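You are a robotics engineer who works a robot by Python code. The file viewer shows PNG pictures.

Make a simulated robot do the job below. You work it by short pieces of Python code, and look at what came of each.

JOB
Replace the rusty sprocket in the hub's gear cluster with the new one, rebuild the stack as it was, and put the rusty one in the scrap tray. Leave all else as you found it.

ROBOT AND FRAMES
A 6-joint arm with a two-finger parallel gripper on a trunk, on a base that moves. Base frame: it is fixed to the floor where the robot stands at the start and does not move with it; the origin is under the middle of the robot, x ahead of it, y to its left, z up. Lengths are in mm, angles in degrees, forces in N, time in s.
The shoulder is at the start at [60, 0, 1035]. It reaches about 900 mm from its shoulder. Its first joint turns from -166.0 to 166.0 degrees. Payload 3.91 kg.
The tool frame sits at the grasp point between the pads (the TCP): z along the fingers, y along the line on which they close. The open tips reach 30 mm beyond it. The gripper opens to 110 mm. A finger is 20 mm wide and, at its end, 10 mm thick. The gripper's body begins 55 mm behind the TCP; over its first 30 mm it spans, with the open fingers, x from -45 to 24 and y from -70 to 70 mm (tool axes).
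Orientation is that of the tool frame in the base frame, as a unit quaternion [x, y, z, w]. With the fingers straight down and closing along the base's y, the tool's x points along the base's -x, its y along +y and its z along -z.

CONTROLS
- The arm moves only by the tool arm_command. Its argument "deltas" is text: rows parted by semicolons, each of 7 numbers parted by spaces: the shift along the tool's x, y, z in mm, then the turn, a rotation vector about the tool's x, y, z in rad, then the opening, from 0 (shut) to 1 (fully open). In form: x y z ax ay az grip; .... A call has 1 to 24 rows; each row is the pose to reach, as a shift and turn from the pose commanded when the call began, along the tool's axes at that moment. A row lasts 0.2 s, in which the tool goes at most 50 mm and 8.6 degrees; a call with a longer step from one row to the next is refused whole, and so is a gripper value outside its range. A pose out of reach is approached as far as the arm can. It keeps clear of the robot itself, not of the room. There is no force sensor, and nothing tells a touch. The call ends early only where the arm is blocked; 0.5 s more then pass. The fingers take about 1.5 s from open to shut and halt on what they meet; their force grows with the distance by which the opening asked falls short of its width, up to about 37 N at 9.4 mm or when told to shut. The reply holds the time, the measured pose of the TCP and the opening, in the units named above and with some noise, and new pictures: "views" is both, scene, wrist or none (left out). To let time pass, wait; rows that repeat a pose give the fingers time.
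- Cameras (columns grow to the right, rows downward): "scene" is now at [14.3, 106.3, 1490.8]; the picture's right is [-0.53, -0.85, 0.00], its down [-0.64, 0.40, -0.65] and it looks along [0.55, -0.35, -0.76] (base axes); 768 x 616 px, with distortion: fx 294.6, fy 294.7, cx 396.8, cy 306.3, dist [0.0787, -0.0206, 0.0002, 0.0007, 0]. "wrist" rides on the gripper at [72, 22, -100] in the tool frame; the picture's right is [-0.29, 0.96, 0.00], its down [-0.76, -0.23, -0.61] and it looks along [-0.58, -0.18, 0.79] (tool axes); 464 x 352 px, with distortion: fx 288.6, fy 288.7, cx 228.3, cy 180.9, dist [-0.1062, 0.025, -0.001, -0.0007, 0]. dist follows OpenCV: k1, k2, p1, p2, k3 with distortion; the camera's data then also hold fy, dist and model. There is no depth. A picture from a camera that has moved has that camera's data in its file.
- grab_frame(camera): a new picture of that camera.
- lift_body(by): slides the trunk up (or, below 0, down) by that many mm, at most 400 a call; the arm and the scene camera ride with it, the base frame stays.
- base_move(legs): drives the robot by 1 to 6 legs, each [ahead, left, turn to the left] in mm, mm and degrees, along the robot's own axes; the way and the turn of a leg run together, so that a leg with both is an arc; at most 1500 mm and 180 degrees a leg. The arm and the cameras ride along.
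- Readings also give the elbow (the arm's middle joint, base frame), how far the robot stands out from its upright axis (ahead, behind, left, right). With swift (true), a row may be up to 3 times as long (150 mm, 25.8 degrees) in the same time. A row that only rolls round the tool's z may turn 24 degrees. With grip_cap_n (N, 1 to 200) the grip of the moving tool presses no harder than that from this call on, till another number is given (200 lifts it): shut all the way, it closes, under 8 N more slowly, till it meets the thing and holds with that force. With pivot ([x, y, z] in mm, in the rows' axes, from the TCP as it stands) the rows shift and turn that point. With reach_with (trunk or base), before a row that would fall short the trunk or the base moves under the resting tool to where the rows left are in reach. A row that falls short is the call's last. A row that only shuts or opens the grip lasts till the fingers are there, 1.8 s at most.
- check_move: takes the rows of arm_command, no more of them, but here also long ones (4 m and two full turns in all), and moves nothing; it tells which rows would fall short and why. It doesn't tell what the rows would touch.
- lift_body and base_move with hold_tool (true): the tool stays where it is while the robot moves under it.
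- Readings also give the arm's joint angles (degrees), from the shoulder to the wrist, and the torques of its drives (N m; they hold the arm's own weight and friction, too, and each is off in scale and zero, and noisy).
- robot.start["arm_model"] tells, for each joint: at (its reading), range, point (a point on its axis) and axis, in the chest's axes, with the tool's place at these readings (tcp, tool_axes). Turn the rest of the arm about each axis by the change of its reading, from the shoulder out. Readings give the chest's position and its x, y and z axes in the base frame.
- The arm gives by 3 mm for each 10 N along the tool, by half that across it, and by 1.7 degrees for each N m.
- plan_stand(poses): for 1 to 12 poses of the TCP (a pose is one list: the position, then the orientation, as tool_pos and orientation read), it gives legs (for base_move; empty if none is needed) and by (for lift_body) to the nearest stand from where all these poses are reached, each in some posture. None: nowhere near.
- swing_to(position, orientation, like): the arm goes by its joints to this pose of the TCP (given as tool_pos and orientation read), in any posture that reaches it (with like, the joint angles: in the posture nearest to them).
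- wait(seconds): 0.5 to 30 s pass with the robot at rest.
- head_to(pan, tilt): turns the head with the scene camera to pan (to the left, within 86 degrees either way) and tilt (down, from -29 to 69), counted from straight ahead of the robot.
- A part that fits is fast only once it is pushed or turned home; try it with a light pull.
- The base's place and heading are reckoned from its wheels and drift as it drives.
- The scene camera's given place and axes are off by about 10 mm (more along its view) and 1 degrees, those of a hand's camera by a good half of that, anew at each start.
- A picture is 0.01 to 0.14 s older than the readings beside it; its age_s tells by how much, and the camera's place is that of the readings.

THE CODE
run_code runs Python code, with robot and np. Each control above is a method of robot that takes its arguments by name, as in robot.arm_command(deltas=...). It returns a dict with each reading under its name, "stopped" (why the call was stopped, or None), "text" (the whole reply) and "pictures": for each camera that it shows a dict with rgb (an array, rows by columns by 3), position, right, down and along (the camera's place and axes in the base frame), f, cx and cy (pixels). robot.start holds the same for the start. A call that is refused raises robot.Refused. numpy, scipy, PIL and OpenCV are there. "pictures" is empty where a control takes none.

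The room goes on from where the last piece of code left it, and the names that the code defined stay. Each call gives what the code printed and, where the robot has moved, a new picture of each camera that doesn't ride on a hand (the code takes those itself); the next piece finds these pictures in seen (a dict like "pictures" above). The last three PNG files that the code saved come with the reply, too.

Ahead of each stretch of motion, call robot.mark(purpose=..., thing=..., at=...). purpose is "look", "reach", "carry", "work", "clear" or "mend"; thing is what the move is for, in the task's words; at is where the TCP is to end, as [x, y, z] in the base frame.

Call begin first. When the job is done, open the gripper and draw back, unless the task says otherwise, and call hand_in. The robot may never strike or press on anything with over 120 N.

Request:
begin()

```text
The code runs in /workdir/runs/start0.
t: 0.0
tool_pos: [280.5, -281.5, 1097.4]
orientation: [-0.001, 1.0, 0.0, 0.0]
width: 110.1
joint angles: [51.9, 10.1, 0.0, 91.4, 0.0, 78.5, -51.9]
joint torques: [-0.69, -9.07, -0.58, -6.75, -0.14, -0.21, -0.01]
elbow: [82.3, -28.2, 1399.8]
trunk travel left (down, up): [-475.0, 115.0]
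robot x, y, heading: [0.7, 0.7, 0.1]
stands out: [335.0, 296.0, 296.0, 352.0]
chest position: [0.3, 0.5, 1035.0]
chest axes: [[1.0, 0.0, -0.0001], [0.0, 1.0, 0.0001], [0.0001, -0.0001, 1.0]]
head pan, tilt: [-32.1, 49.3]
at 0 s; pictures: scene
```

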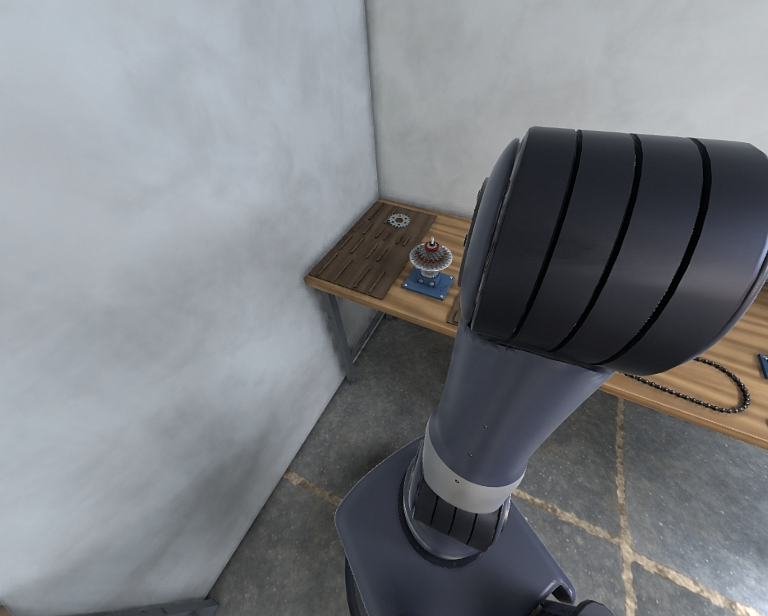

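```python
import numpy as np, cv2
from PIL import Image
s=robot.start
for k,v in s.items():
    if k!='pictures': print(k,':',v)
for k,v in s['pictures'].items():
    print(k,{a:b for a,b in v.items() if a!='rgb'})
r=robot.grab_frame(camera='wrist')
print(r['text'])
p=r['pictures']['wrist']
print({a:b for a,b in p.items() if a!='rgb'})
Image.fromarray(p['rgb']).resize((928,704),Image.LANCZOS).save('w.png')
im=s['pictures']['scene']['rgb']
Image.fromarray(im[180:340,290:490]).resize((1200,960),Image.LANCZOS).save('s.png')
```

```text
stopped : None
text : t: 0.0
tool_pos: [280.5, -281.5, 1097.4]
orientation: [-0.001, 1.0, 0.0, 0.0]
width: 110.1
joint angles: [51.9, 10.1, 0.0, 91.4, 0.0, 78.5, -51.9]
joint torques: [-0.69, -9.07, -0.58, -6.75, -0.14, -0.21, -0.01]
elbow: [82.3, -28.2, 1399.8]
trunk travel left (down, up): [-475.0, 115.0]
robot x, y, heading: [0.7, 0.7, 0.1]
stands out: [335.0, 296.0, 296.0, 352.0]
chest position: [0.3, 0.5, 1035.0]
chest axes: [[1.0, 0.0, -0.0001], [0.0, 1.0, 0.0001], [0.0001, -0.0001, 1.0]]
head pan, tilt: [-32.1, 49.3]
t : 0.0
tool_pos : [280.5, -281.5, 1097.4]
orientation : [-0.001, 1.0, 0.0, 0.0]
width : 110.1
joint angles : [51.9, 10.1, 0.0, 91.4, 0.0, 78.5, -51.9]
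joint torques : [-0.69, -9.07, -0.58, -6.75, -0.14, -0.21, -0.01]
elbow : [82.3, -28.2, 1399.8]
trunk travel left (down, up) : [-475.0, 115.0]
robot x, y, heading : [0.7, 0.7, 0.1]
stands out : [335.0, 296.0, 296.0, 352.0]
chest position : [0.3, 0.5, 1035.0]
chest axes : [[1.0, 0.0, -0.0001], [0.0, 1.0, 0.0001], [0.0001, -0.0001, 1.0]]
head pan, tilt : [-32.1, 49.3]
arm_model : {'at': [51.94, 10.09, 0.0, 91.4, 0.0, 78.52, -51.94], 'range': [[-164.0, 164.0], [-84.0, 118.0], [0.0, 0.0], [2.0, 152.0], [-164.0, 164.0], [-115.0, 115.0], [-172.0, 172.0]], 'point': [[59.9, 0.0, -165.5], [59.9, 0.1, 0.2], [71.7, -15.0, 107.7], [80.9, -26.9, 363.8], [142.2, -105.1, 313.0], [280.2, -281.4, 267.5], [280.2, -281.4, 197.5]], 'axis': [[0.0001, -0.0001, -1.0], [0.7874, 0.6164, 0.0], [0.0, 0.0, 0.0], [0.7874, 0.6164, 0.0], [0.6041, -0.7717, -0.199], [0.7874, 0.6164, 0.0], [0.0001, -0.0001, -1.0]], 'slides': [False, False, False, False, False, False, False], 'tcp': [280.3, -281.5, 62.5], 'tool_axes': [[-1.0, 0.0, -0.0001], [0.0, 1.0, -0.0001], [0.0001, -0.0001, -1.0]]}
scene {'position': array([  14.3,  106.3, 1490.8]), 'right': array([-0.5311, -0.8473,  0.    ]), 'down': array([-0.6427,  0.4028, -0.6517]), 'along': array([ 0.5522, -0.3461, -0.7585]), 'f': 294.6, 'cx': 396.8, 'cy': 306.3, 'fy': 294.7, 'dist': array([ 0.0787, -0.0206,  0.0002,  0.0007,  0.    ]), 'model': 'radial', 'age_s': 0.049}
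wrist {'position': array([ 207.3, -260.3, 1197.3]), 'right': array([ 2.914e-01,  9.566e-01, -6.000e-04]), 'down': array([ 0.7597, -0.2311,  0.6078]), 'along': array([ 0.5812, -0.1776, -0.7941]), 'f': 288.6, 'cx': 228.3, 'cy': 180.9, 'fy': 288.7, 'dist': array([-0.1062,  0.025 , -0.001 , -0.0007,  0.    ]), 'model': 'radial', 'age_s': 0.041}
taken
{'position': array([ 207.3, -260.3, 1197.3]), 'right': array([ 2.914e-01,  9.566e-01, -6.000e-04]), 'down': array([ 0.7597, -0.2311,  0.6078]), 'along': array([ 0.5812, -0.1776, -0.7941]), 'f': 288.6, 'cx': 228.3, 'cy': 180.9, 'fy': 288.7, 'dist': array([-0.1062,  0.025 , -0.001 , -0.0007,  0.    ]), 'model': 'radial', 'age_s': 0.041}
at 0 s; pictures: w.png, s.png
```

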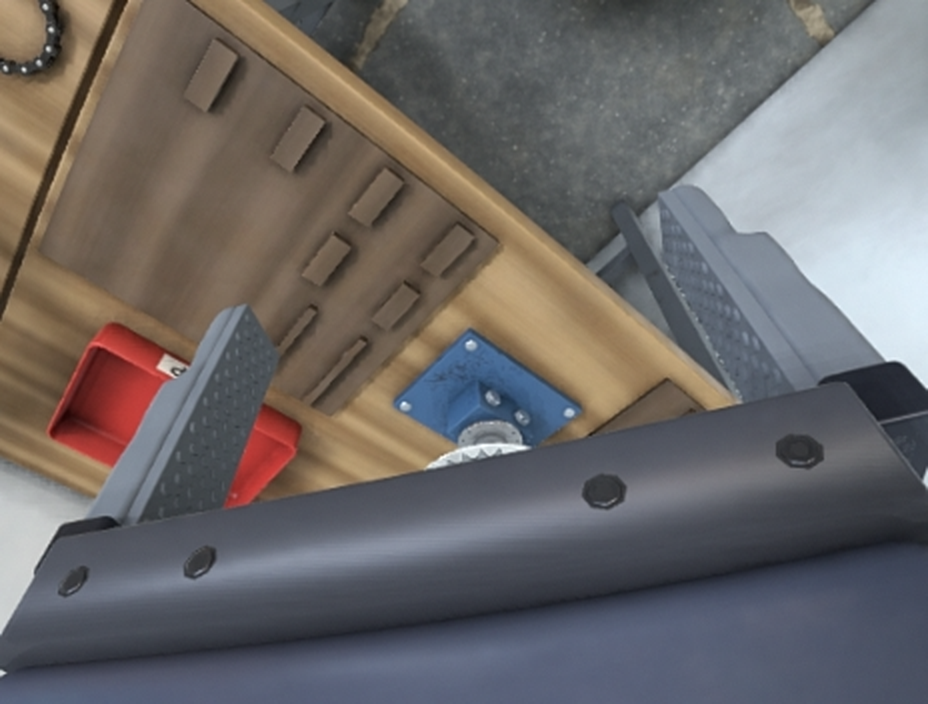

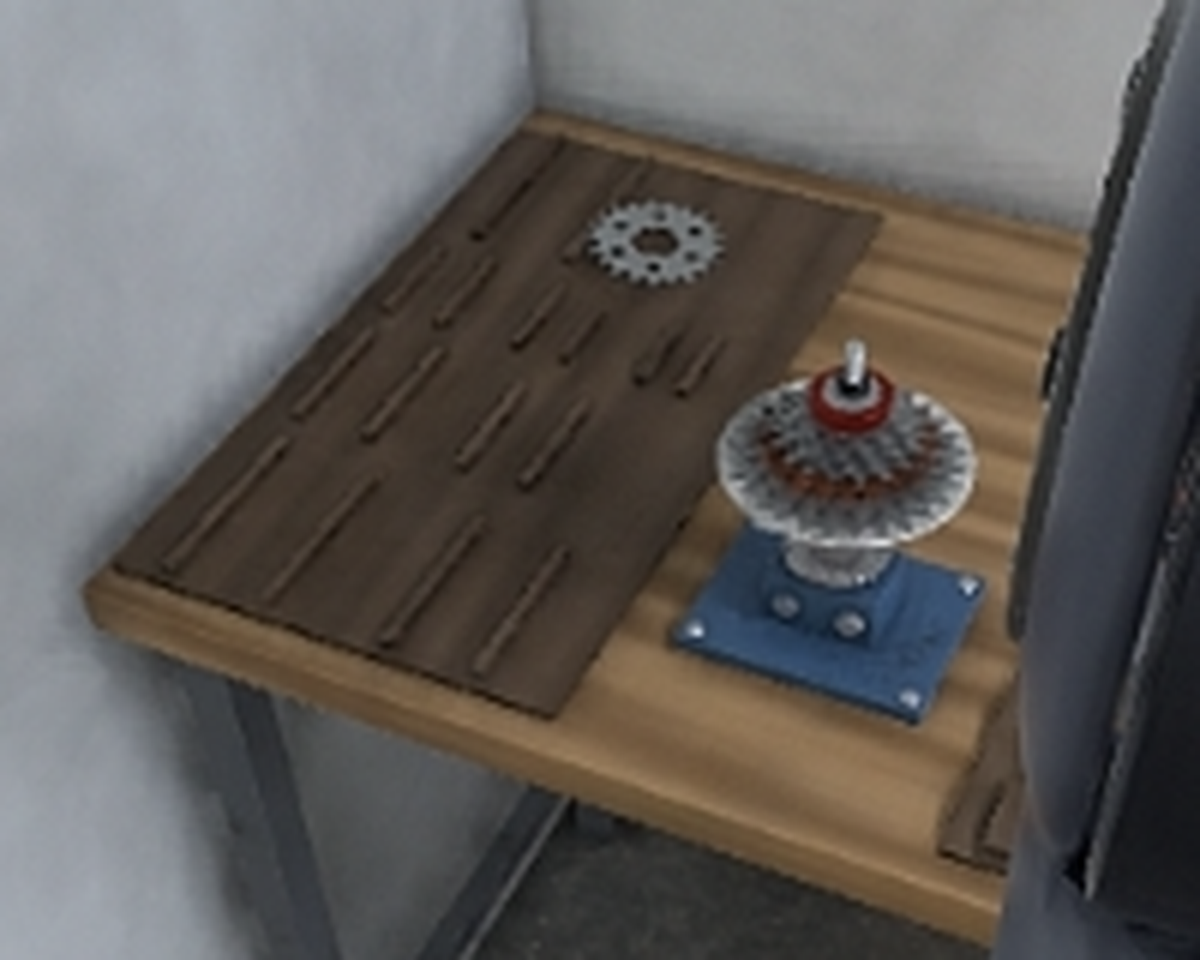

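```python
from scipy.spatial.transform import Rotation as Rot
def K(p): return np.array([[p['f'],0,p['cx']],[0,p['fy'],p['cy']],[0,0,1.]])
def Rm(p): return np.array([p['right'],p['down'],p['along']])
def ray(p,u,v):
    q=cv2.undistortPointsIter(np.array([[[u,v]]],float),K(p),np.array(p['dist'],float),None,None,(cv2.TERM_CRITERIA_COUNT|cv2.TERM_CRITERIA_EPS,50,1e-9))[0,0]
    d=Rm(p).T@np.array([q[0],q[1],1.]); return np.array(p['position'],float),d/np.linalg.norm(d)
def onz(p,u,v,z):
    o,d=ray(p,u,v); return o+d*(z-o[2])/d[2]
def proj(p,X):
    X=np.atleast_2d(np.array(X,float)); c=(X-p['position'])@Rm(p).T
    return cv2.projectPoints(c,np.zeros(3),np.zeros(3),K(p),np.array(p['dist'],float))[0][:,0]
def tri(obs):
    A=np.zeros((3,3));b=np.zeros(3);rs=[]
    for p,u,v in obs:
        o,d=ray(p,u,v);M=np.eye(3)-np.outer(d,d);A+=M;b+=M@o;rs.append((o,M))
    X=np.linalg.solve(A,b); return X,[float(np.linalg.norm(M@(X-o))) for o,M in rs]
def crop(p,x0,y0,x1,y1,s,name,grid=0,gain=1.0):
    im=p['rgb'] if isinstance(p,dict) else p
    c=cv2.resize(im[y0:y1,x0:x1],None,fx=s,fy=s,interpolation=cv2.INTER_CUBIC)
    if gain!=1: c=np.clip(c.astype(float)*gain,0,255).astype(np.uint8)
    c=np.ascontiguousarray(c)
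    if grid:
        for x in range((x0//grid+1)*grid,x1,grid):
            X=int((x-x0+.5)*s); cv2.line(c,(X,0),(X,10),(255,255,0),1); cv2.putText(c,str(x),(X-12,22),0,0.4,(255,255,0),1)
        for y in range((y0//grid+1)*grid,y1,grid):
            Y=int((y-y0+.5)*s); cv2.line(c,(0,Y),(10,Y),(255,255,0),1); cv2.putText(c,str(y),(12,Y+4),0,0.4,(255,255,0),1)
    Image.fromarray(c).save(name)
S0=s['pictures']['scene']; W0=p
np.set_printoptions(precision=1,suppress=True)
def sc(x,y): return (290+x/6-.5,180+y/6-.5)
def wc(x,y): return (x/2-.5,y/2-.5)
for a,b in [((696,631),(569,411)),((909,698),(471,346)),((968,584),(405,405)),((786,605),(521,417)),((849,624),(492,398)),((555,716),(667,379)),((940,853),(499,243))]:
    print(tri([(S0,*sc(*a)),(W0,*wc(*b))]))
# average of frames
def avg(cam,n=8):
    ps=[robot.grab_frame(camera=cam)['pictures'][cam] for i in range(n)]
    q=dict(ps[-1]); q['rgb']=np.mean([x['rgb'].astype(float) for x in ps],0).round().astype(np.uint8)
    for k in ['position','right','down','along']: q[k]=np.mean([x[k] for x in ps],0)
    return q
S0a=avg('scene')
crop(S0a,400,225,470,305,12,'s.png',10)
```

```text
(array([ 556.3, -266.1,  829.1]), [1.1021303090399752, 1.1021303090402197])
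(array([ 454.6, -325.5,  840. ]), [1.4781986995333394, 1.478198699533515])
(array([ 490. , -390.5,  852.7]), [1.6398897993889692, 1.639889799388793])
(array([ 531.7, -304.9,  849.1]), [0.5889944467718995, 0.5889944467719805])
(array([ 500.4, -321.5,  853.5]), [0.13200698203088818, 0.13200698203060382])
(array([ 554.1, -178.2,  817.9]), [0.035246352486110036, 0.035246352486018095])
(array([ 379.8, -284.9,  827.9]), [5.059826365988682, 5.059826365988697])
at 0 s; pictures: s.png
```

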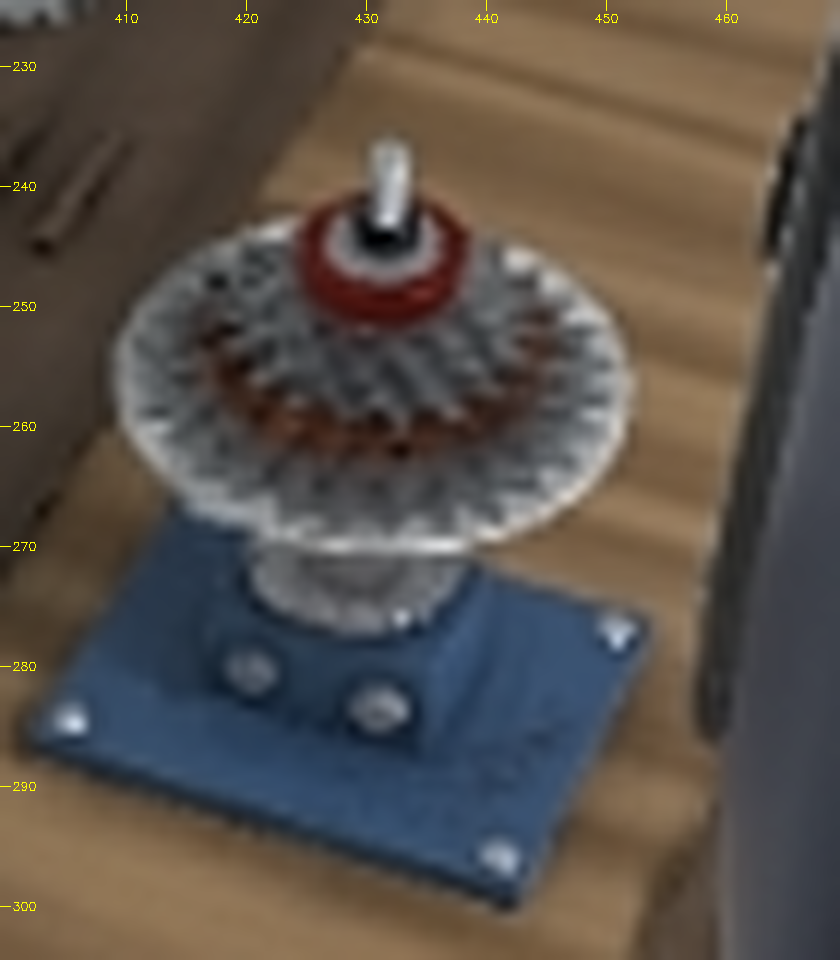

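```python
for z in (800,820,840,860):
    print('z',z)
    for a,b in [((696,631),(569,411)),((909,698),(471,346)),((968,584),(405,405)),((555,716),(667,379)),((940,853),(499,243))]:
        print('  ',onz(S0,*sc(*a),z),onz(W0,*wc(*b),z))
z=830
for n,a in dict(benchFL=(85,590),benchBL=(535,110),benchF=(1000,900),benchB=(1085,232),matFL=(113,568),matFR=(555,716),matBR=(883,215),matBL=(522,130),new=(656,241)).items():
    print(n,onz(S0,*sc(*a),z))
for n,a in dict(tray1=(110,325),tray2=(50,432),tray3=(300,425),mat1=(499,243),mat2=(330,415),mat3=(42,250),e1=(270,0),e2=(735,400)).items():
    print(n,onz(W0,*wc(*a),z))
print('leg',onz(S0,350,379,0), 'wall',onz(S0,215,590,0),onz(S0,345,380,0))
crop(S0a,0,0,768,616,2,'s.png',50)
W0a=avg('wrist'); crop(W0a,0,0,464,270,3,'w.png',20)
```

```text
z 800
   [ 581.7 -283.2  800. ] [ 582.3 -266.4  800. ]
   [ 479.7 -351.4  800. ] [ 484.2 -333.1  800. ]
   [ 531.4 -432.6  800. ] [ 530.8 -409.7  800. ]
   [ 568.4 -185.8  800. ] [ 570.5 -174.4  800. ]
   [ 389.2 -300.6  800. ] [ 398.8 -286.4  800. ]
z 820
   [ 565.2 -271.9  820. ] [ 563.4 -266.1  820. ]
   [ 466.2 -338.1  820. ] [ 470.3 -329.4  820. ]
   [ 516.5 -417.   820. ] [ 514.5 -402.2  820. ]
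   [ 552.4 -177.3  820. ] [ 552.2 -178.7  820. ]
   [ 378.3 -288.8  820. ] [ 389.2 -285.1  820. ]
z 840
   [ 548.8 -260.6  840. ] [ 544.6 -265.8  840. ]
   [ 452.8 -324.9  840. ] [ 456.4 -325.7  840. ]
   [ 501.5 -401.4  840. ] [ 498.2 -394.6  840. ]
   [ 536.3 -168.9  840. ] [ 533.9 -183.   840. ]
   [ 367.5 -277.   840. ] [ 379.5 -283.8  840. ]
z 860
   [ 532.4 -249.3  860. ] [ 525.7 -265.5  860. ]
   [ 439.3 -311.6  860. ] [ 442.4 -322.1  860. ]
   [ 486.5 -385.8  860. ] [ 481.9 -387.1  860. ]
   [ 520.3 -160.4  860. ] [ 515.6 -187.3  860. ]
   [ 356.6 -265.3  860. ] [ 369.9 -282.4  860. ]
benchFL [755.3  -6.5 830. ]
benchBL [1052.8 -453.2  830. ]
benchF [ 336.9 -289.2  830. ]
benchB [ 728.2 -681.1  830. ]
matFL [763.7 -25.3 830. ]
matFR [ 544.3 -173.1  830. ]
matBR [ 815.4 -582.8  830. ]
matBL [1034.7 -432.3  830. ]
new [ 870.7 -439.8  830. ]
tray1 [ 360.3 -594.7  830. ]
tray2 [ 443.5 -731.3  830. ]
tray3 [ 501.8 -495.6  830. ]
mat1 [ 384.3 -284.4  830. ]
mat2 [ 498.5 -464.8  830. ]
mat3 [ 288.4 -603.4  830. ]
e1 [ 201.2 -368.4  830. ]
e2 [ 585.  -124.4  830. ]
leg [791.2 -78.1   0. ] wall [322.8 671.3   0. ] [800.5 -52.5   0. ]
at 0 s; pictures: s.png, w.png
```

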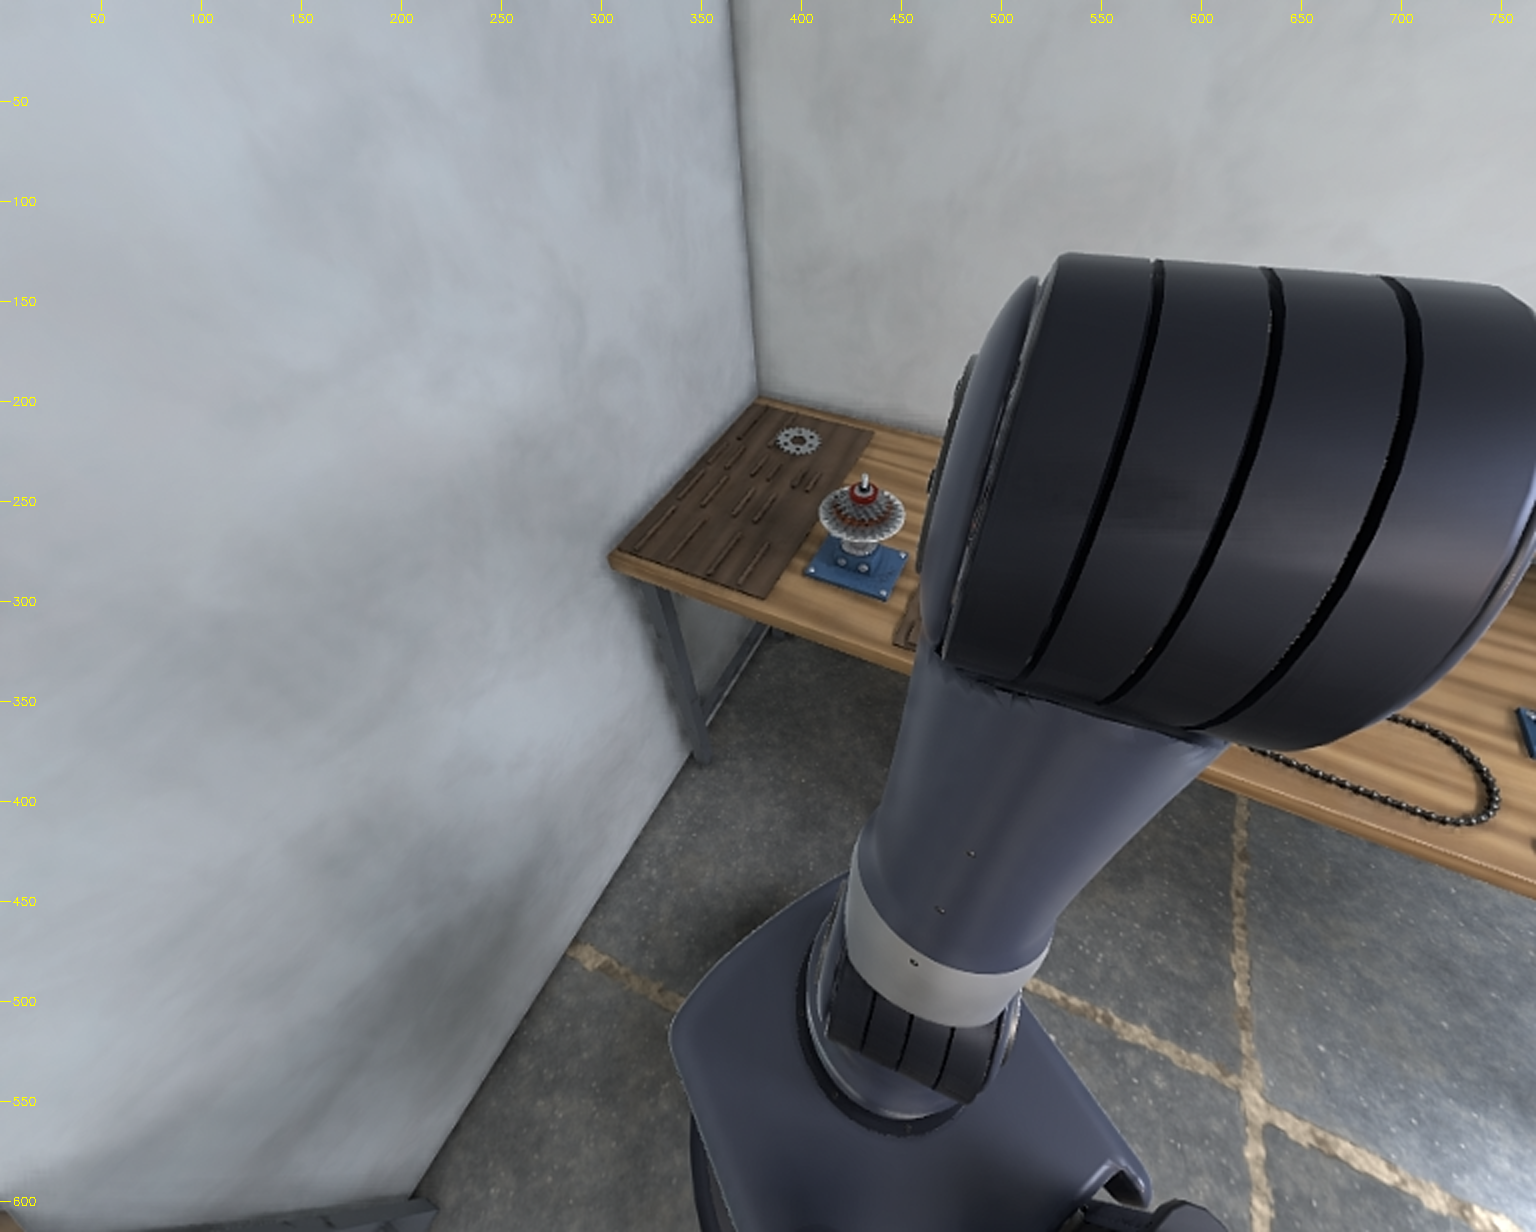

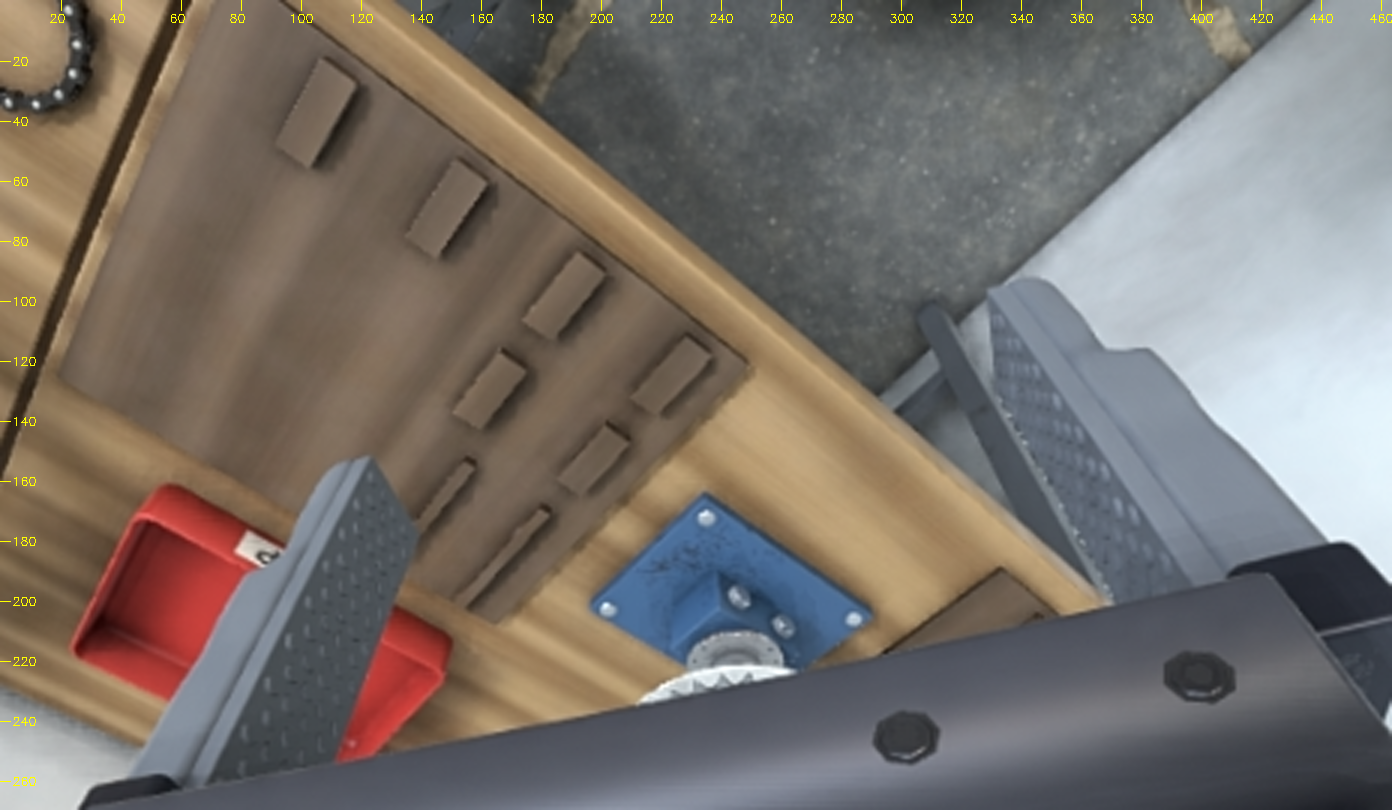

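```python
for z in (840,870,900):
    print(z,[onz(S0,x/2,y/2,z)[:2] for x,y in [(670,1030),(700,975),(760,920),(845,872),(1030,1005),(1150,1190),(735,1230)]])
for z in (200,300,400,600):
    print(z,[onz(S0,x/2,y/2,z)[:2] for x,y in [(692,1105),(692,1170),(703,1230)]])
th=np.radians(32.4); ea=np.array([np.cos(th),np.sin(th),0]); eb=np.array([np.sin(th),-np.cos(th),0])
def ab(X): return np.array([X@ea,X@eb,X[2]])
def fromab(a,b,z): return a*ea+b*eb+np.array([0,0,z])
def Rdown(yaw):  # yaw: heading (deg) toward which tool -x points
    return Rot.from_euler('z',yaw,degrees=True)*Rot.from_quat([0,1,0,0])
q=Rdown(-57.6).as_quat()
pts=[fromab(266,578,960),fromab(266,578,1100),fromab(499,838,865),fromab(499,838,960),fromab(70,770,900),fromab(120,480,865),fromab(430,500,865),fromab(430,700,865)]
r=robot.plan_stand(poses=[list(map(float,list(p)+list(q))) for p in pts]); print(r['text'])
z=828
bars=[(167,568),(288,440),(263,603),(380,478),(385,641),(482,515),(478,672),(566,548),(295,415),(372,330),(365,437),(443,347),(460,465),(523,385),(523,485),(588,402),(385,310),(445,247),(437,323),(495,260),(515,345),(565,285),(565,360),(607,308),(640,380),(680,330),(683,390),(722,338),(477,236),(565,140),(568,260),(650,158)]
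for i in range(0,len(bars),2): print(ab(onz(S0,*sc(*bars[i]),z)),ab(onz(S0,*sc(*bars[i+1]),z)))
print()
bars=[(342,68),(295,158),(473,168),(422,250),(594,260),(538,328),(700,345),(645,408),(514,358),(467,421),(617,431),(571,486),(472,460),(420,525),(546,510),(462,603)]
for i in range(0,len(bars),2): print(ab(onz(W0,bars[i][0]/3-.5,bars[i][1]/3-.5,z+5)),ab(onz(W0,bars[i+1][0]/3-.5,bars[i+1][1]/3-.5,z+5)))
```

```text
840 [array([133.3, 161.2]), array([155.8, 121.2]), array([165.3,  51.2]), array([156.8, -46.3]), array([ -21.6, -123.3]), array([-148.7, -112.4]), array([ -1.4, 167.9])]
870 [array([127.8, 158.7]), array([149.3, 120.5]), array([158.3,  53.7]), array([150.2, -39.3]), array([ -19.9, -112.7]), array([-141.2, -102.3]), array([ -0.6, 165.1])]
900 [array([122.3, 156.1]), array([142.8, 119.8]), array([151.3,  56.2]), array([143.6, -32.3]), array([ -18.2, -102.1]), array([-133.7,  -92.2]), array([  0.1, 162.2])]
200 [array([141.1, 224. ]), array([ 73.5, 255.6]), array([  8.5, 268.3])]
300 [array([131.3, 214.9]), array([ 68.9, 244. ]), array([  9. , 255.8])]
400 [array([121.4, 205.8]), array([ 64.3, 232.5]), array([  9.4, 243.2])]
600 [array([101.8, 187.5]), array([ 55.2, 209.3]), array([ 10.3, 218.1])]
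legs: [[375.0, -75.0, 0.0]]
by: 100.0
[606.9 444.8 828. ] [607.4 564.7 828. ]
[545.4 444.4 828. ] [542.  558.9 828. ]
[472.4 448.  828. ] [474.4 556.5 828. ]
[417.7 449.5 828. ] [419.6 552.7 828. ]
[616.2 585.9 828. ] [618.5 677.1 828. ]
[568.7 586.5 828. ] [570.4 681.3 828. ]
[506.5 588.7 828. ] [508.6 669.6 828. ]
[465.7 589.  828. ] [466. 672. 828.]
[621.9 698.5 828. ] [622.  774.8 828. ]
[585.9 701.  828. ] [585.7 776.2 828. ]
[531.5 702.3 828. ] [532.4 771.4 828. ]
[496.9 702.3 828. ] [497.3 761.  828. ]
[447.1 704.4 828. ] [446.2 760.  828. ]
[419.6 706.8 828. ] [419.3 763.8 828. ]
[609.3 794.9 828. ] [610.5 924.  828. ]
[543.1 796.7 828. ] [547.1 928.9 828. ]

[-33.9 453.8 833. ] [-32.7 496.3 833. ]
[ 26.5 453.3 833. ] [ 28.2 496.1 833. ]
[ 87.5 452.2 833. ] [ 87.1 493.3 833. ]
[147.8 452.4 833. ] [149.2 493.7 833. ]
[ 87.1 512.5 833. ] [ 88.3 554.7 833. ]
[146.8 512.2 833. ] [148.7 552.4 833. ]
[102.1 572.  833. ] [102.5 624.3 833. ]
[147.7 572.9 833. ] [148.4 656.6 833. ]
at 0 s; pictures: scene
```

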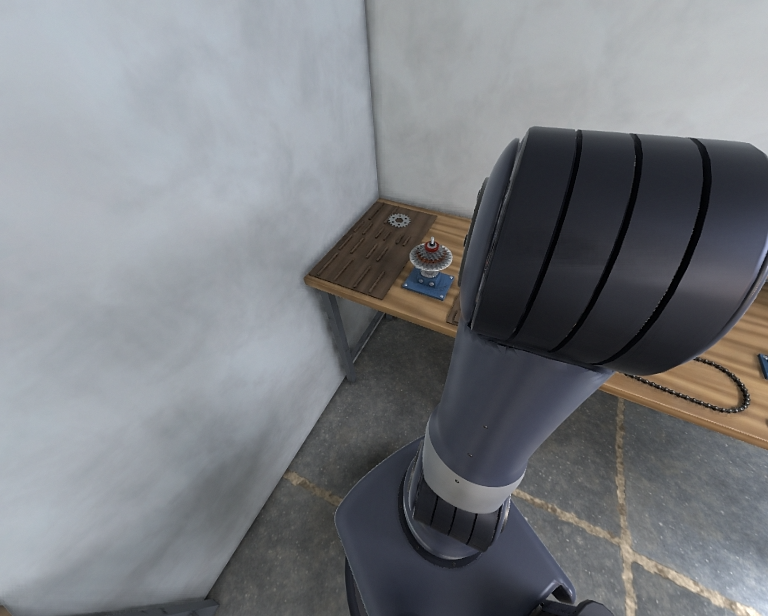

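```python
tgt=fromab(265,200,0)[:2]; T=np.radians(-57.6)
Mx=np.array([[np.sin(T),-(1-np.cos(T))],[1-np.cos(T),np.sin(T)]])/T
leg=np.linalg.solve(Mx,tgt); print(tgt,leg)
robot.mark(purpose='reach',thing="hub's gear cluster",at=[float(v) for v in fromab(-15,480,1097)])
r=robot.base_move(legs=[[float(leg[0]),float(leg[1]),-57.6]]); print(r['text'])
r=robot.head_to(pan=0,tilt=55); print(r['text'])
S1=avg('scene'); W1=avg('wrist')
crop(W1,0,0,464,290,3,'w.png',20)
crop(S1,220,140,580,400,4,'s.png',20)
```

```text
[330.9 -26.9] [316.1 141.8]
t: 3.0
tool_pos: [251.6, -415.3, 1096.4]
orientation: [0.473, 0.881, 0.001, 0.0]
width: 110.1
joint angles: [51.9, 10.1, 0.0, 91.4, 0.0, 78.5, -51.9]
joint torques: [-0.54, -9.15, -0.61, -6.99, -0.08, -0.19, -0.04]
elbow: [354.8, -106.9, 1401.7]
trunk travel left (down, up): [-475.0, 115.0]
robot x, y, heading: [331.6, -27.9, -56.3]
stands out: [334.0, 296.0, 296.0, 352.0]
chest position: [332.0, -26.8, 1035.0]
chest axes: [[0.5528, -0.8333, 0.0001], [0.8333, 0.5528, 0.0001], [-0.0001, 0.0, 1.0]]
head pan, tilt: [-32.1, 49.3]
t: 4.4
tool_pos: [251.9, -415.4, 1096.3]
orientation: [0.473, 0.881, 0.001, 0.0]
width: 110.1
joint angles: [51.9, 10.1, 0.0, 91.4, 0.0, 78.5, -51.9]
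joint torques: [-0.56, -8.91, -0.55, -7.0, -0.08, -0.17, 0.01]
elbow: [350.8, -107.0, 1401.3]
trunk travel left (down, up): [-475.0, 115.0]
robot x, y, heading: [331.5, -27.8, -56.3]
stands out: [335.0, 296.0, 296.0, 352.0]
chest position: [332.0, -26.9, 1035.0]
chest axes: [[0.5532, -0.833, -0.0001], [0.833, 0.5532, 0.0], [0.0, -0.0001, 1.0]]
head pan, tilt: [-0.1, 55.0]
at 4 s; pictures: scene, w.png, s.png
```

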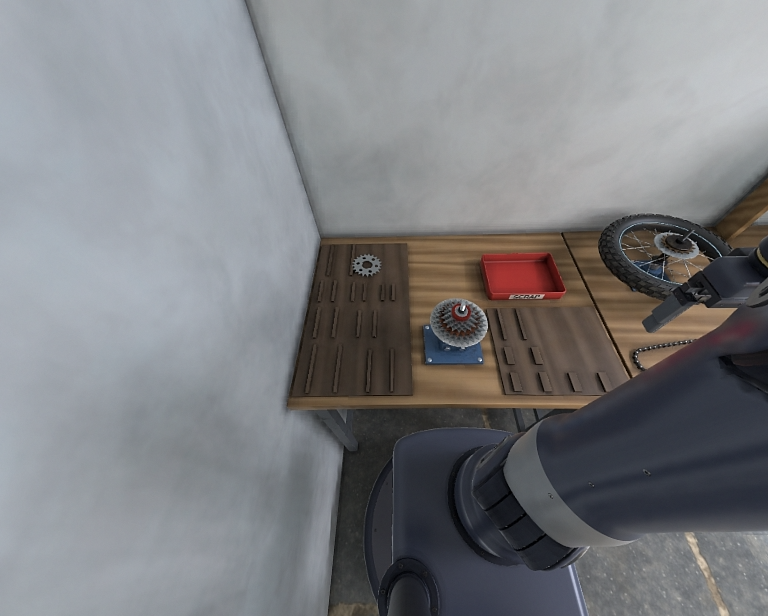

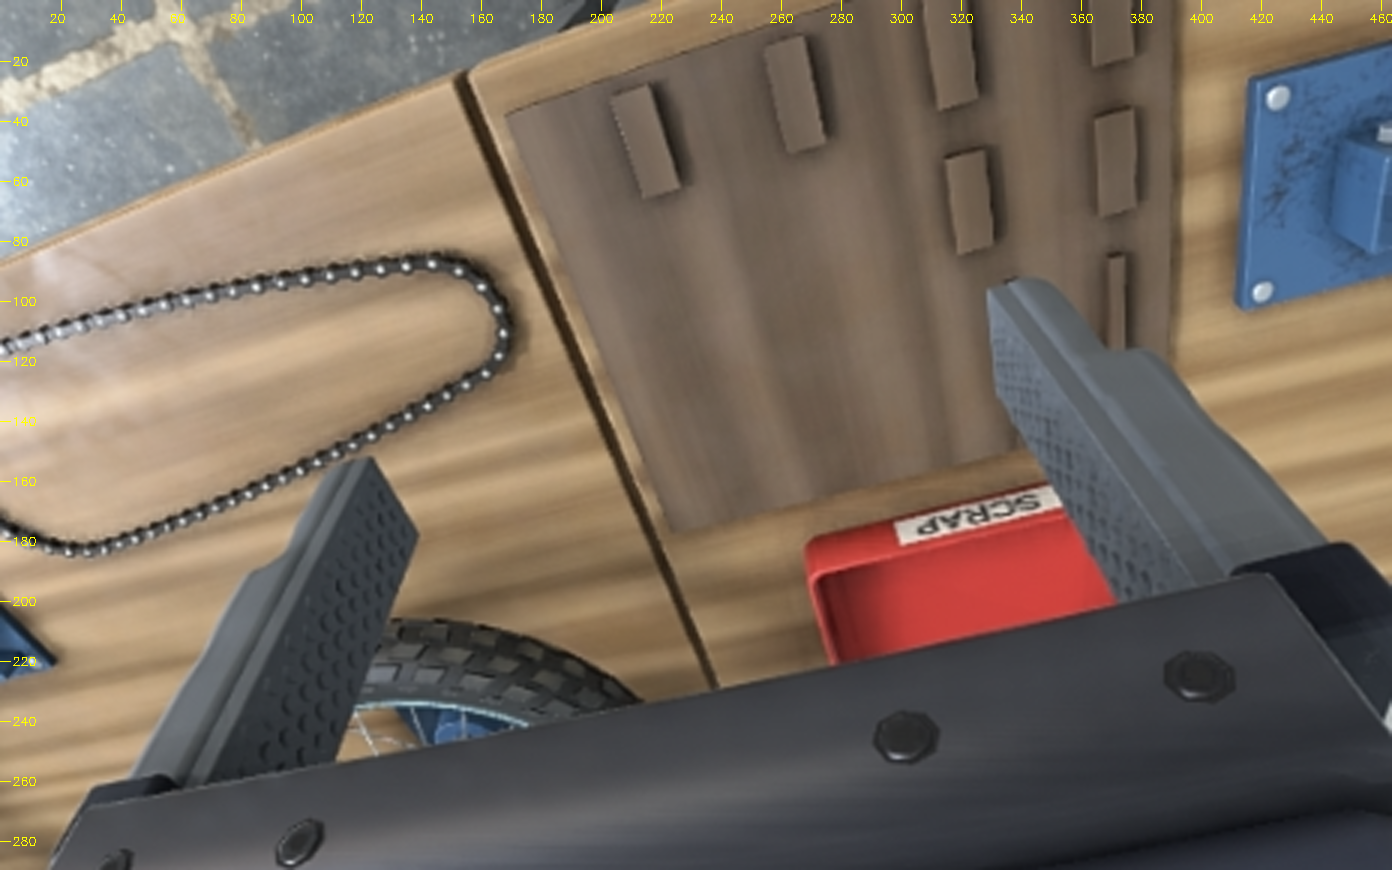

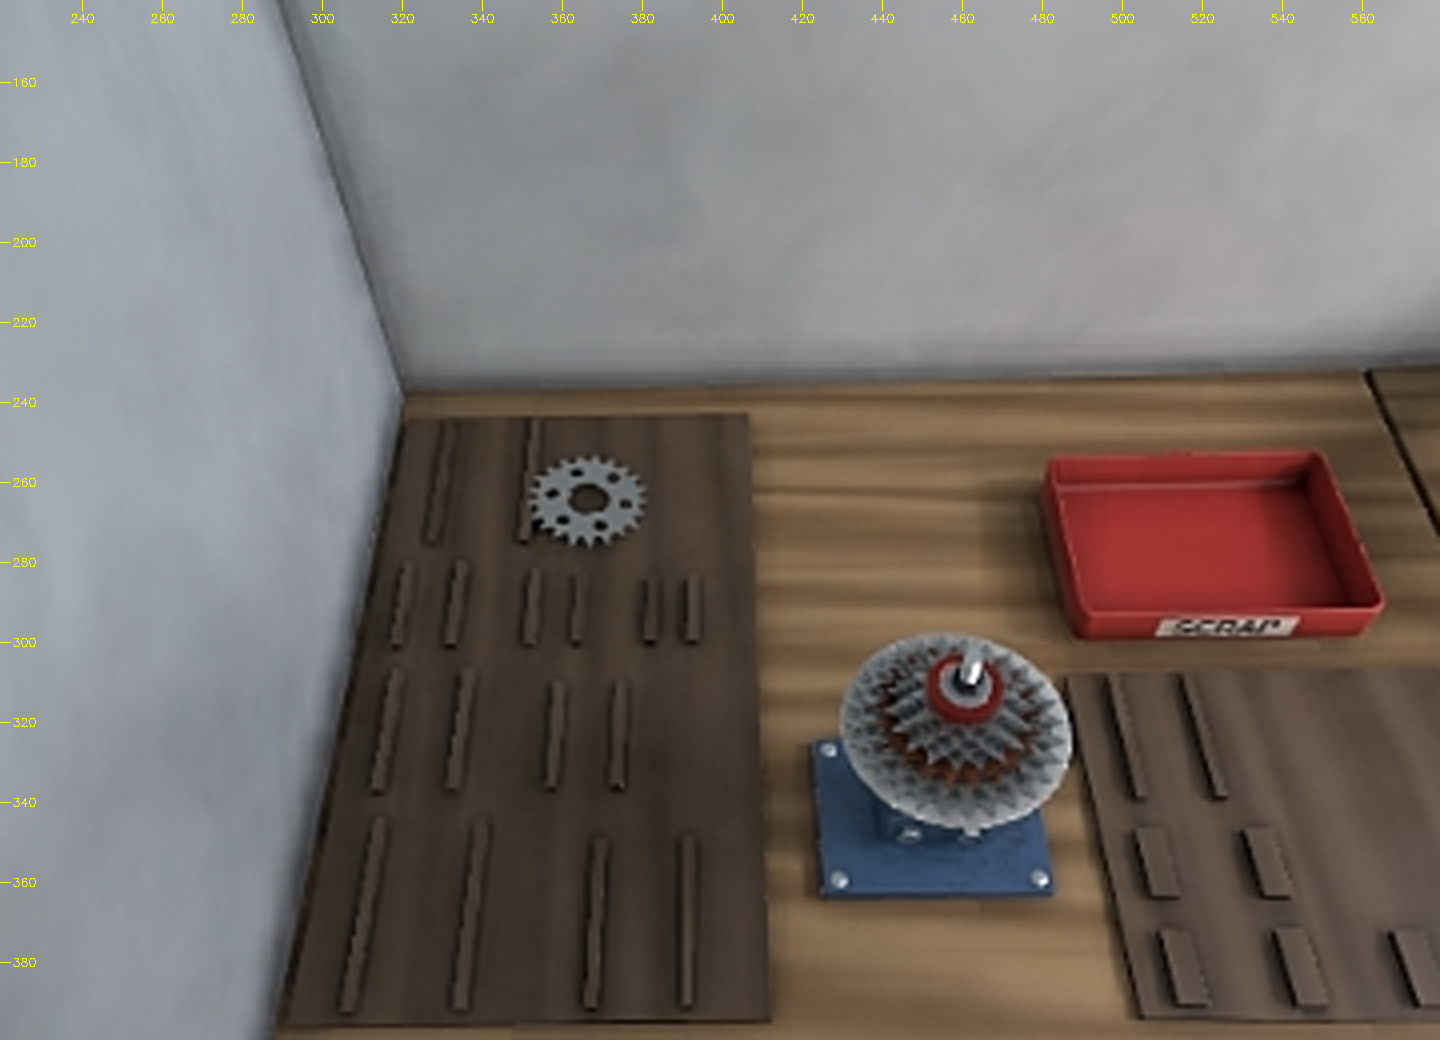

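```python
S1=avg('scene',16)
crop(S1,420,290,495,370,12,'s.png',10,1.2)
crop(S1,340,245,395,285,16,'s2.png',10,1.4)
s4=lambda x,y:(220+x/4-.5,140+y/4-.5); w3=lambda x,y:(x/3-.5,y/3-.5); s12=lambda x,y:(400+x/12-.5,225+y/12-.5)
for a,b in [((1041,879),(1277,97)),((1184,967),(1112,28)),((1157,862),(1115,162)),((1267,862),(969,200))]:
    X,e=tri([(S1,*s4(*a)),(W1,*w3(*b))]);print(X,ab(X),e)
for a,b in [((1041,879),(500,857)),((838,879),(71,719)),((972,657),(390,150))]:
    X,e=tri([(S1,*s4(*a)),(S0,*s12(*b))]);print(X,ab(X),e)
X,e=tri([(S1,*s4(588,499)),(S0,*sc(656,241))]);print(X,ab(X),e)
print({a:b for a,b in S1.items() if a!='rgb'})
```

```text
[ 474.6 -325.4  826.1] [226.3 529.1 826.1] [2.3485726736138943, 2.3485726736139143]
[ 389.6 -323.3  828.5] [155.7 481.8 828.5] [7.765524786275586, 7.7655247862755985]
[ 421.8 -370.9  830.4] [157.3 539.2 830.4] [1.5627719647918046, 1.5627719647917722]
[ 369.1 -404.2  834.2] [ 95.  539.  834.2] [1.353044201331212, 1.3530442013313813]
[ 472.4 -339.4  808.5] [217.  539.7 808.5] [5.573808546674568, 5.57380854667447]
[ 576.3 -272.1  806.4] [340.8 538.6 806.4] [6.920641750449638, 6.920641750449661]
[ 554.7 -345.   975.7] [283.5 588.5 975.7] [6.403225437530312, 6.403225437530315]
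[ 904.  -451.5  800.5] [521.4 865.6 800.5] [10.044947477296123, 10.044947477296049]
{'position': array([ 470.4,   40.9, 1482.5]), 'right': array([-0.8, -0.6,  0. ]), 'down': array([-0.5,  0.7, -0.6]), 'along': array([ 0.3, -0.5, -0.8]), 'f': 294.6, 'cx': 396.8, 'cy': 306.3, 'fy': 294.7, 'dist': array([ 0.1, -0. ,  0. ,  0. ,  0. ]), 'model': 'radial', 'age_s': 0.039}
at 4 s; pictures: s.png, s2.png
```

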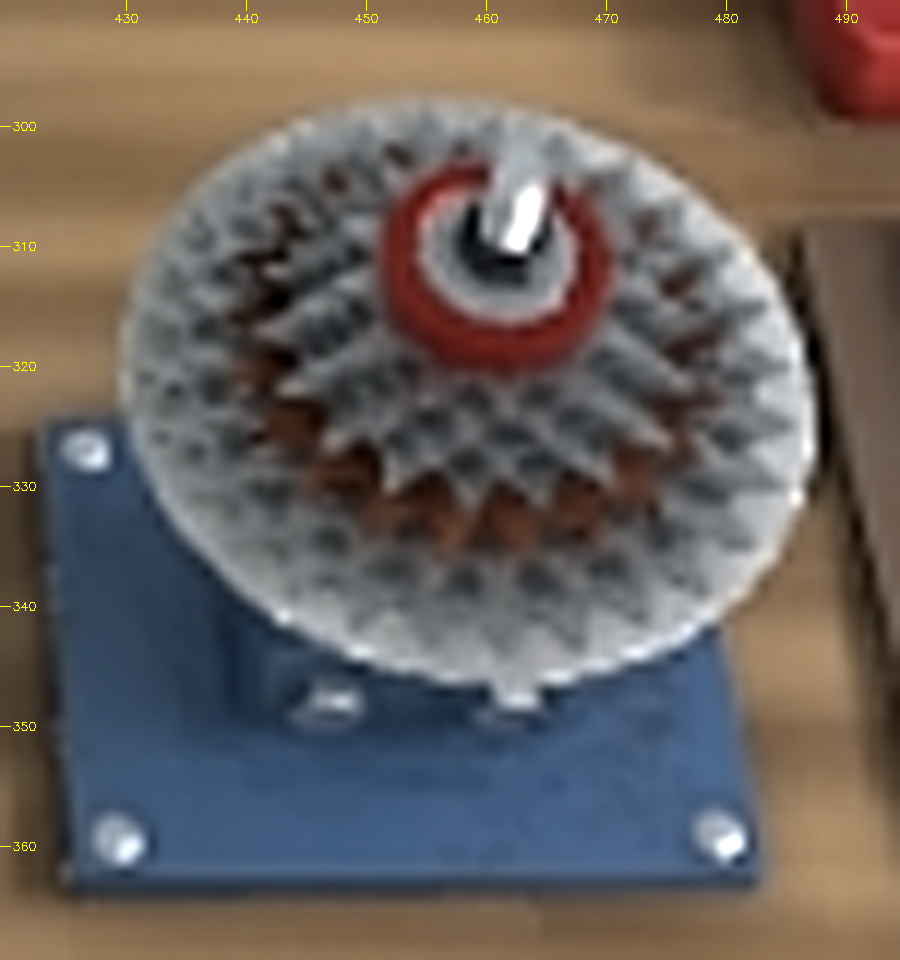

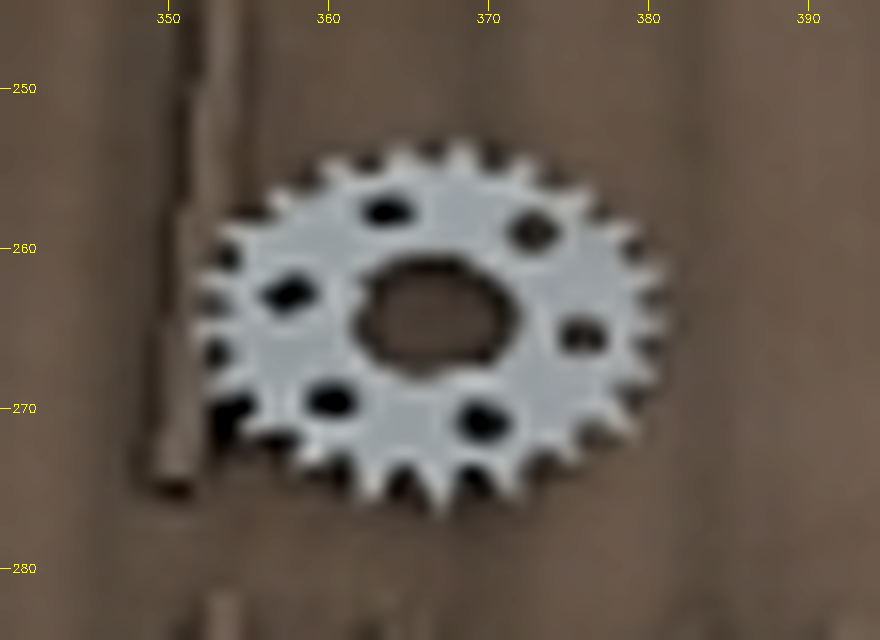

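```python
from scipy.spatial.transform import Slerp
import pickle
th=np.radians(33.3); ea=np.array([np.cos(th),np.sin(th),0]); eb=np.array([np.sin(th),-np.cos(th),0])
YAW0=-56.7
def Ry(d): return Rdown(YAW0+d)
class St: pass
G=St(); G.last=robot.wait(seconds=0.5) if False else r
G.p=np.array([251.75,-415.35,1096.35]); G.R=Rdown(-56.4); G.g=1.0   # estimate of commanded pose
LOG=[]
def meas(r): return np.array(r['tool_pos'],float),Rot.from_quat(r['orientation'])
def yawof(R):
    x=-R.apply([1,0,0]); return (np.degrees(np.arctan2(x[1],x[0]))-YAW0+180)%360-180
def tilt(R):
    z=R.apply([0,0,1]); return np.degrees([z@ea,z@eb])
def show(r):
    p,R=meas(r)
    print('t',r['t'],'ab',np.round(ab(p),2).tolist(),'yaw %.2f'%yawof(R),'tilt',np.round(tilt(R),2).tolist(),'w',r['width'],'| meas-cmd',np.round(ab(p-G.p),2).tolist(),'rot',np.round(np.degrees((G.R.inv()*R).as_rotvec()),2).tolist(),'stopped',r['stopped'])
    print('   q',r['joint angles'],'tq',r['joint torques'])
def rows_of(poses):
    out=[]
    for p,R,g in poses:
        d=G.R.inv().apply(p-G.p); w=(G.R.inv()*R).as_rotvec()
        out.append('%.3f %.3f %.3f %.5f %.5f %.5f %.4f'%(*d,*w,g))
    return '; '.join(out)
def send(poses,views='none',quiet=False,**kw):
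    for i in range(0,len(poses),24):
        ch=poses[i:i+24]
        r=robot.arm_command(deltas=rows_of(ch),views=views,**kw)
        G.p,G.R,G.g=ch[-1][0].copy(),ch[-1][1],ch[-1][2]; G.last=r
        LOG.append((r['t'],G.p.copy(),G.R,G.g,meas(r),r['width'],r['joint torques']))
        if r['stopped']: print('STOPPED',r['text']); break
    if not quiet: show(r)
    return r
def path(wps,vmax=40,wmax=7.5,acc=14,blend=25):
    """wps: list of (p,R,g[,vmax]); smooth rows from the commanded pose; corners are rounded"""
    P=[(G.p,G.R,G.g,vmax)]+[(np.array(w[0],float),w[1],w[2],w[3] if len(w)>3 else vmax) for w in wps]
    pts=[];qs=[];gs=[];vs=[]
    for (p0,R0,g0,_),(p1,R1,g1,v) in zip(P[:-1],P[1:]):
        rv=(R0.inv()*R1).as_rotvec(); L=max(np.linalg.norm(p1-p0),np.degrees(np.linalg.norm(rv))*vmax/wmax,0.5)
        n=int(np.ceil(L/0.5))
        for t in np.arange(n)/n:
            pts.append(p0+(p1-p0)*t); qs.append(R0*Rot.from_rotvec(rv*t)); gs.append(g0+(g1-g0)*t); vs.append(v)
    pts.append(P[-1][0]);qs.append(P[-1][1]);gs.append(P[-1][2]);vs.append(P[-1][3])
    pts=np.array(pts);N=len(pts);vs=np.array(vs,float)
    sm=pts.copy(); cs=np.vstack([np.zeros(3),np.cumsum(pts,0)])
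    for i in range(N):
        h=int(min(blend*2,i,N-1-i)); sm[i]=(cs[i+h+1]-cs[i-h])/(2*h+1)
    v=vs.copy(); v[0]=min(v[0],acc*0.35); v[-1]=min(v[-1],acc*0.25)
    for i in range(1,N): v[i]=min(v[i],np.sqrt(v[i-1]**2+acc))
    for i in range(N-2,-1,-1): v[i]=min(v[i],np.sqrt(v[i+1]**2+acc))
    T=np.concatenate([[0],np.cumsum(0.5/((v[1:]+v[:-1])/2))]); n=max(1,int(np.ceil(T[-1])))
    idx=[min(N-1,int(round(np.interp(T[-1]*k/n,T,np.arange(N))))) for k in range(1,n+1)]
    return [(sm[i],qs[i],gs[i]) for i in idx]
def mark(purpose,thing,p): robot.mark(purpose=purpose,thing=thing,at=[round(float(v),1) for v in p])
PICS={'W1':W1,'S1':S1,'W0':W0a}
def snap(name,n=8,cam='wrist'):
    q=avg(cam,n); q['width']=G.last['width']; q['cmd']=(G.p.copy(),G.R); q['meas']=meas(G.last); PICS[name]=q; return q
for z in (826,): print(ab(onz(S1,*s4(838,879),z)),ab(onz(S1,*s4(1041,879),z)),ab(onz(S1,*s4(828,749),z)),ab(onz(S1,*s4(285,1024),820)),ab(onz(S1,*s4(771,1021),820)),ab(onz(S1,*s4(1140,1018),820)))
for z in (940,950,960,970): print(ab(onz(S1,461,309.5,z)))
tg=fromab(225,520,1070)
P=path([(tg,Ry(0),0.8)]); print(len(P))
mark('reach','lock ring',tg)
r=send(P,views='wrist'); print({a:b for a,b in r['pictures']['wrist'].items() if a!='rgb'})
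W2=snap('W2'); crop(W2,0,0,464,290,3,'w.png',20)
```

```text
[339.2 528.9 826. ] [217.9 530.  826. ] [340.2 619.9 826. ] [653.8 444.1 820. ] [381.7 445.1 820. ] [175.2 449.4 820. ]
[274.3 596.2 940. ]
[276.9 589.4 950. ]
[279.5 582.5 960. ]
[282.2 575.6 970. ]
9
t 7.3 ab [224.94, 521.65, 1072.0] yaw -0.12 tilt [-0.2, 0.11] w 87.6 | meas-cmd [-0.06, 1.65, 2.0] rot [0.2, -0.11, 0.12] stopped None
   q [8.7, -4.0, 0.0, 109.6, -0.2, 74.3, -8.2] tq [-0.24, -3.93, -0.63, -6.87, -0.12, -0.09, -0.07]
{'position': array([ 451.1, -241.2, 1171.8]), 'right': array([ 1. ,  0.3, -0. ]), 'down': array([ 0.2, -0.8,  0.6]), 'along': array([ 0.2, -0.6, -0.8]), 'f': 288.6, 'cx': 228.3, 'cy': 180.9, 'fy': 288.7, 'dist': array([-0.1,  0. , -0. , -0. ,  0. ]), 'model': 'radial', 'age_s': 0.046}
at 7 s; pictures: scene, w.png
```

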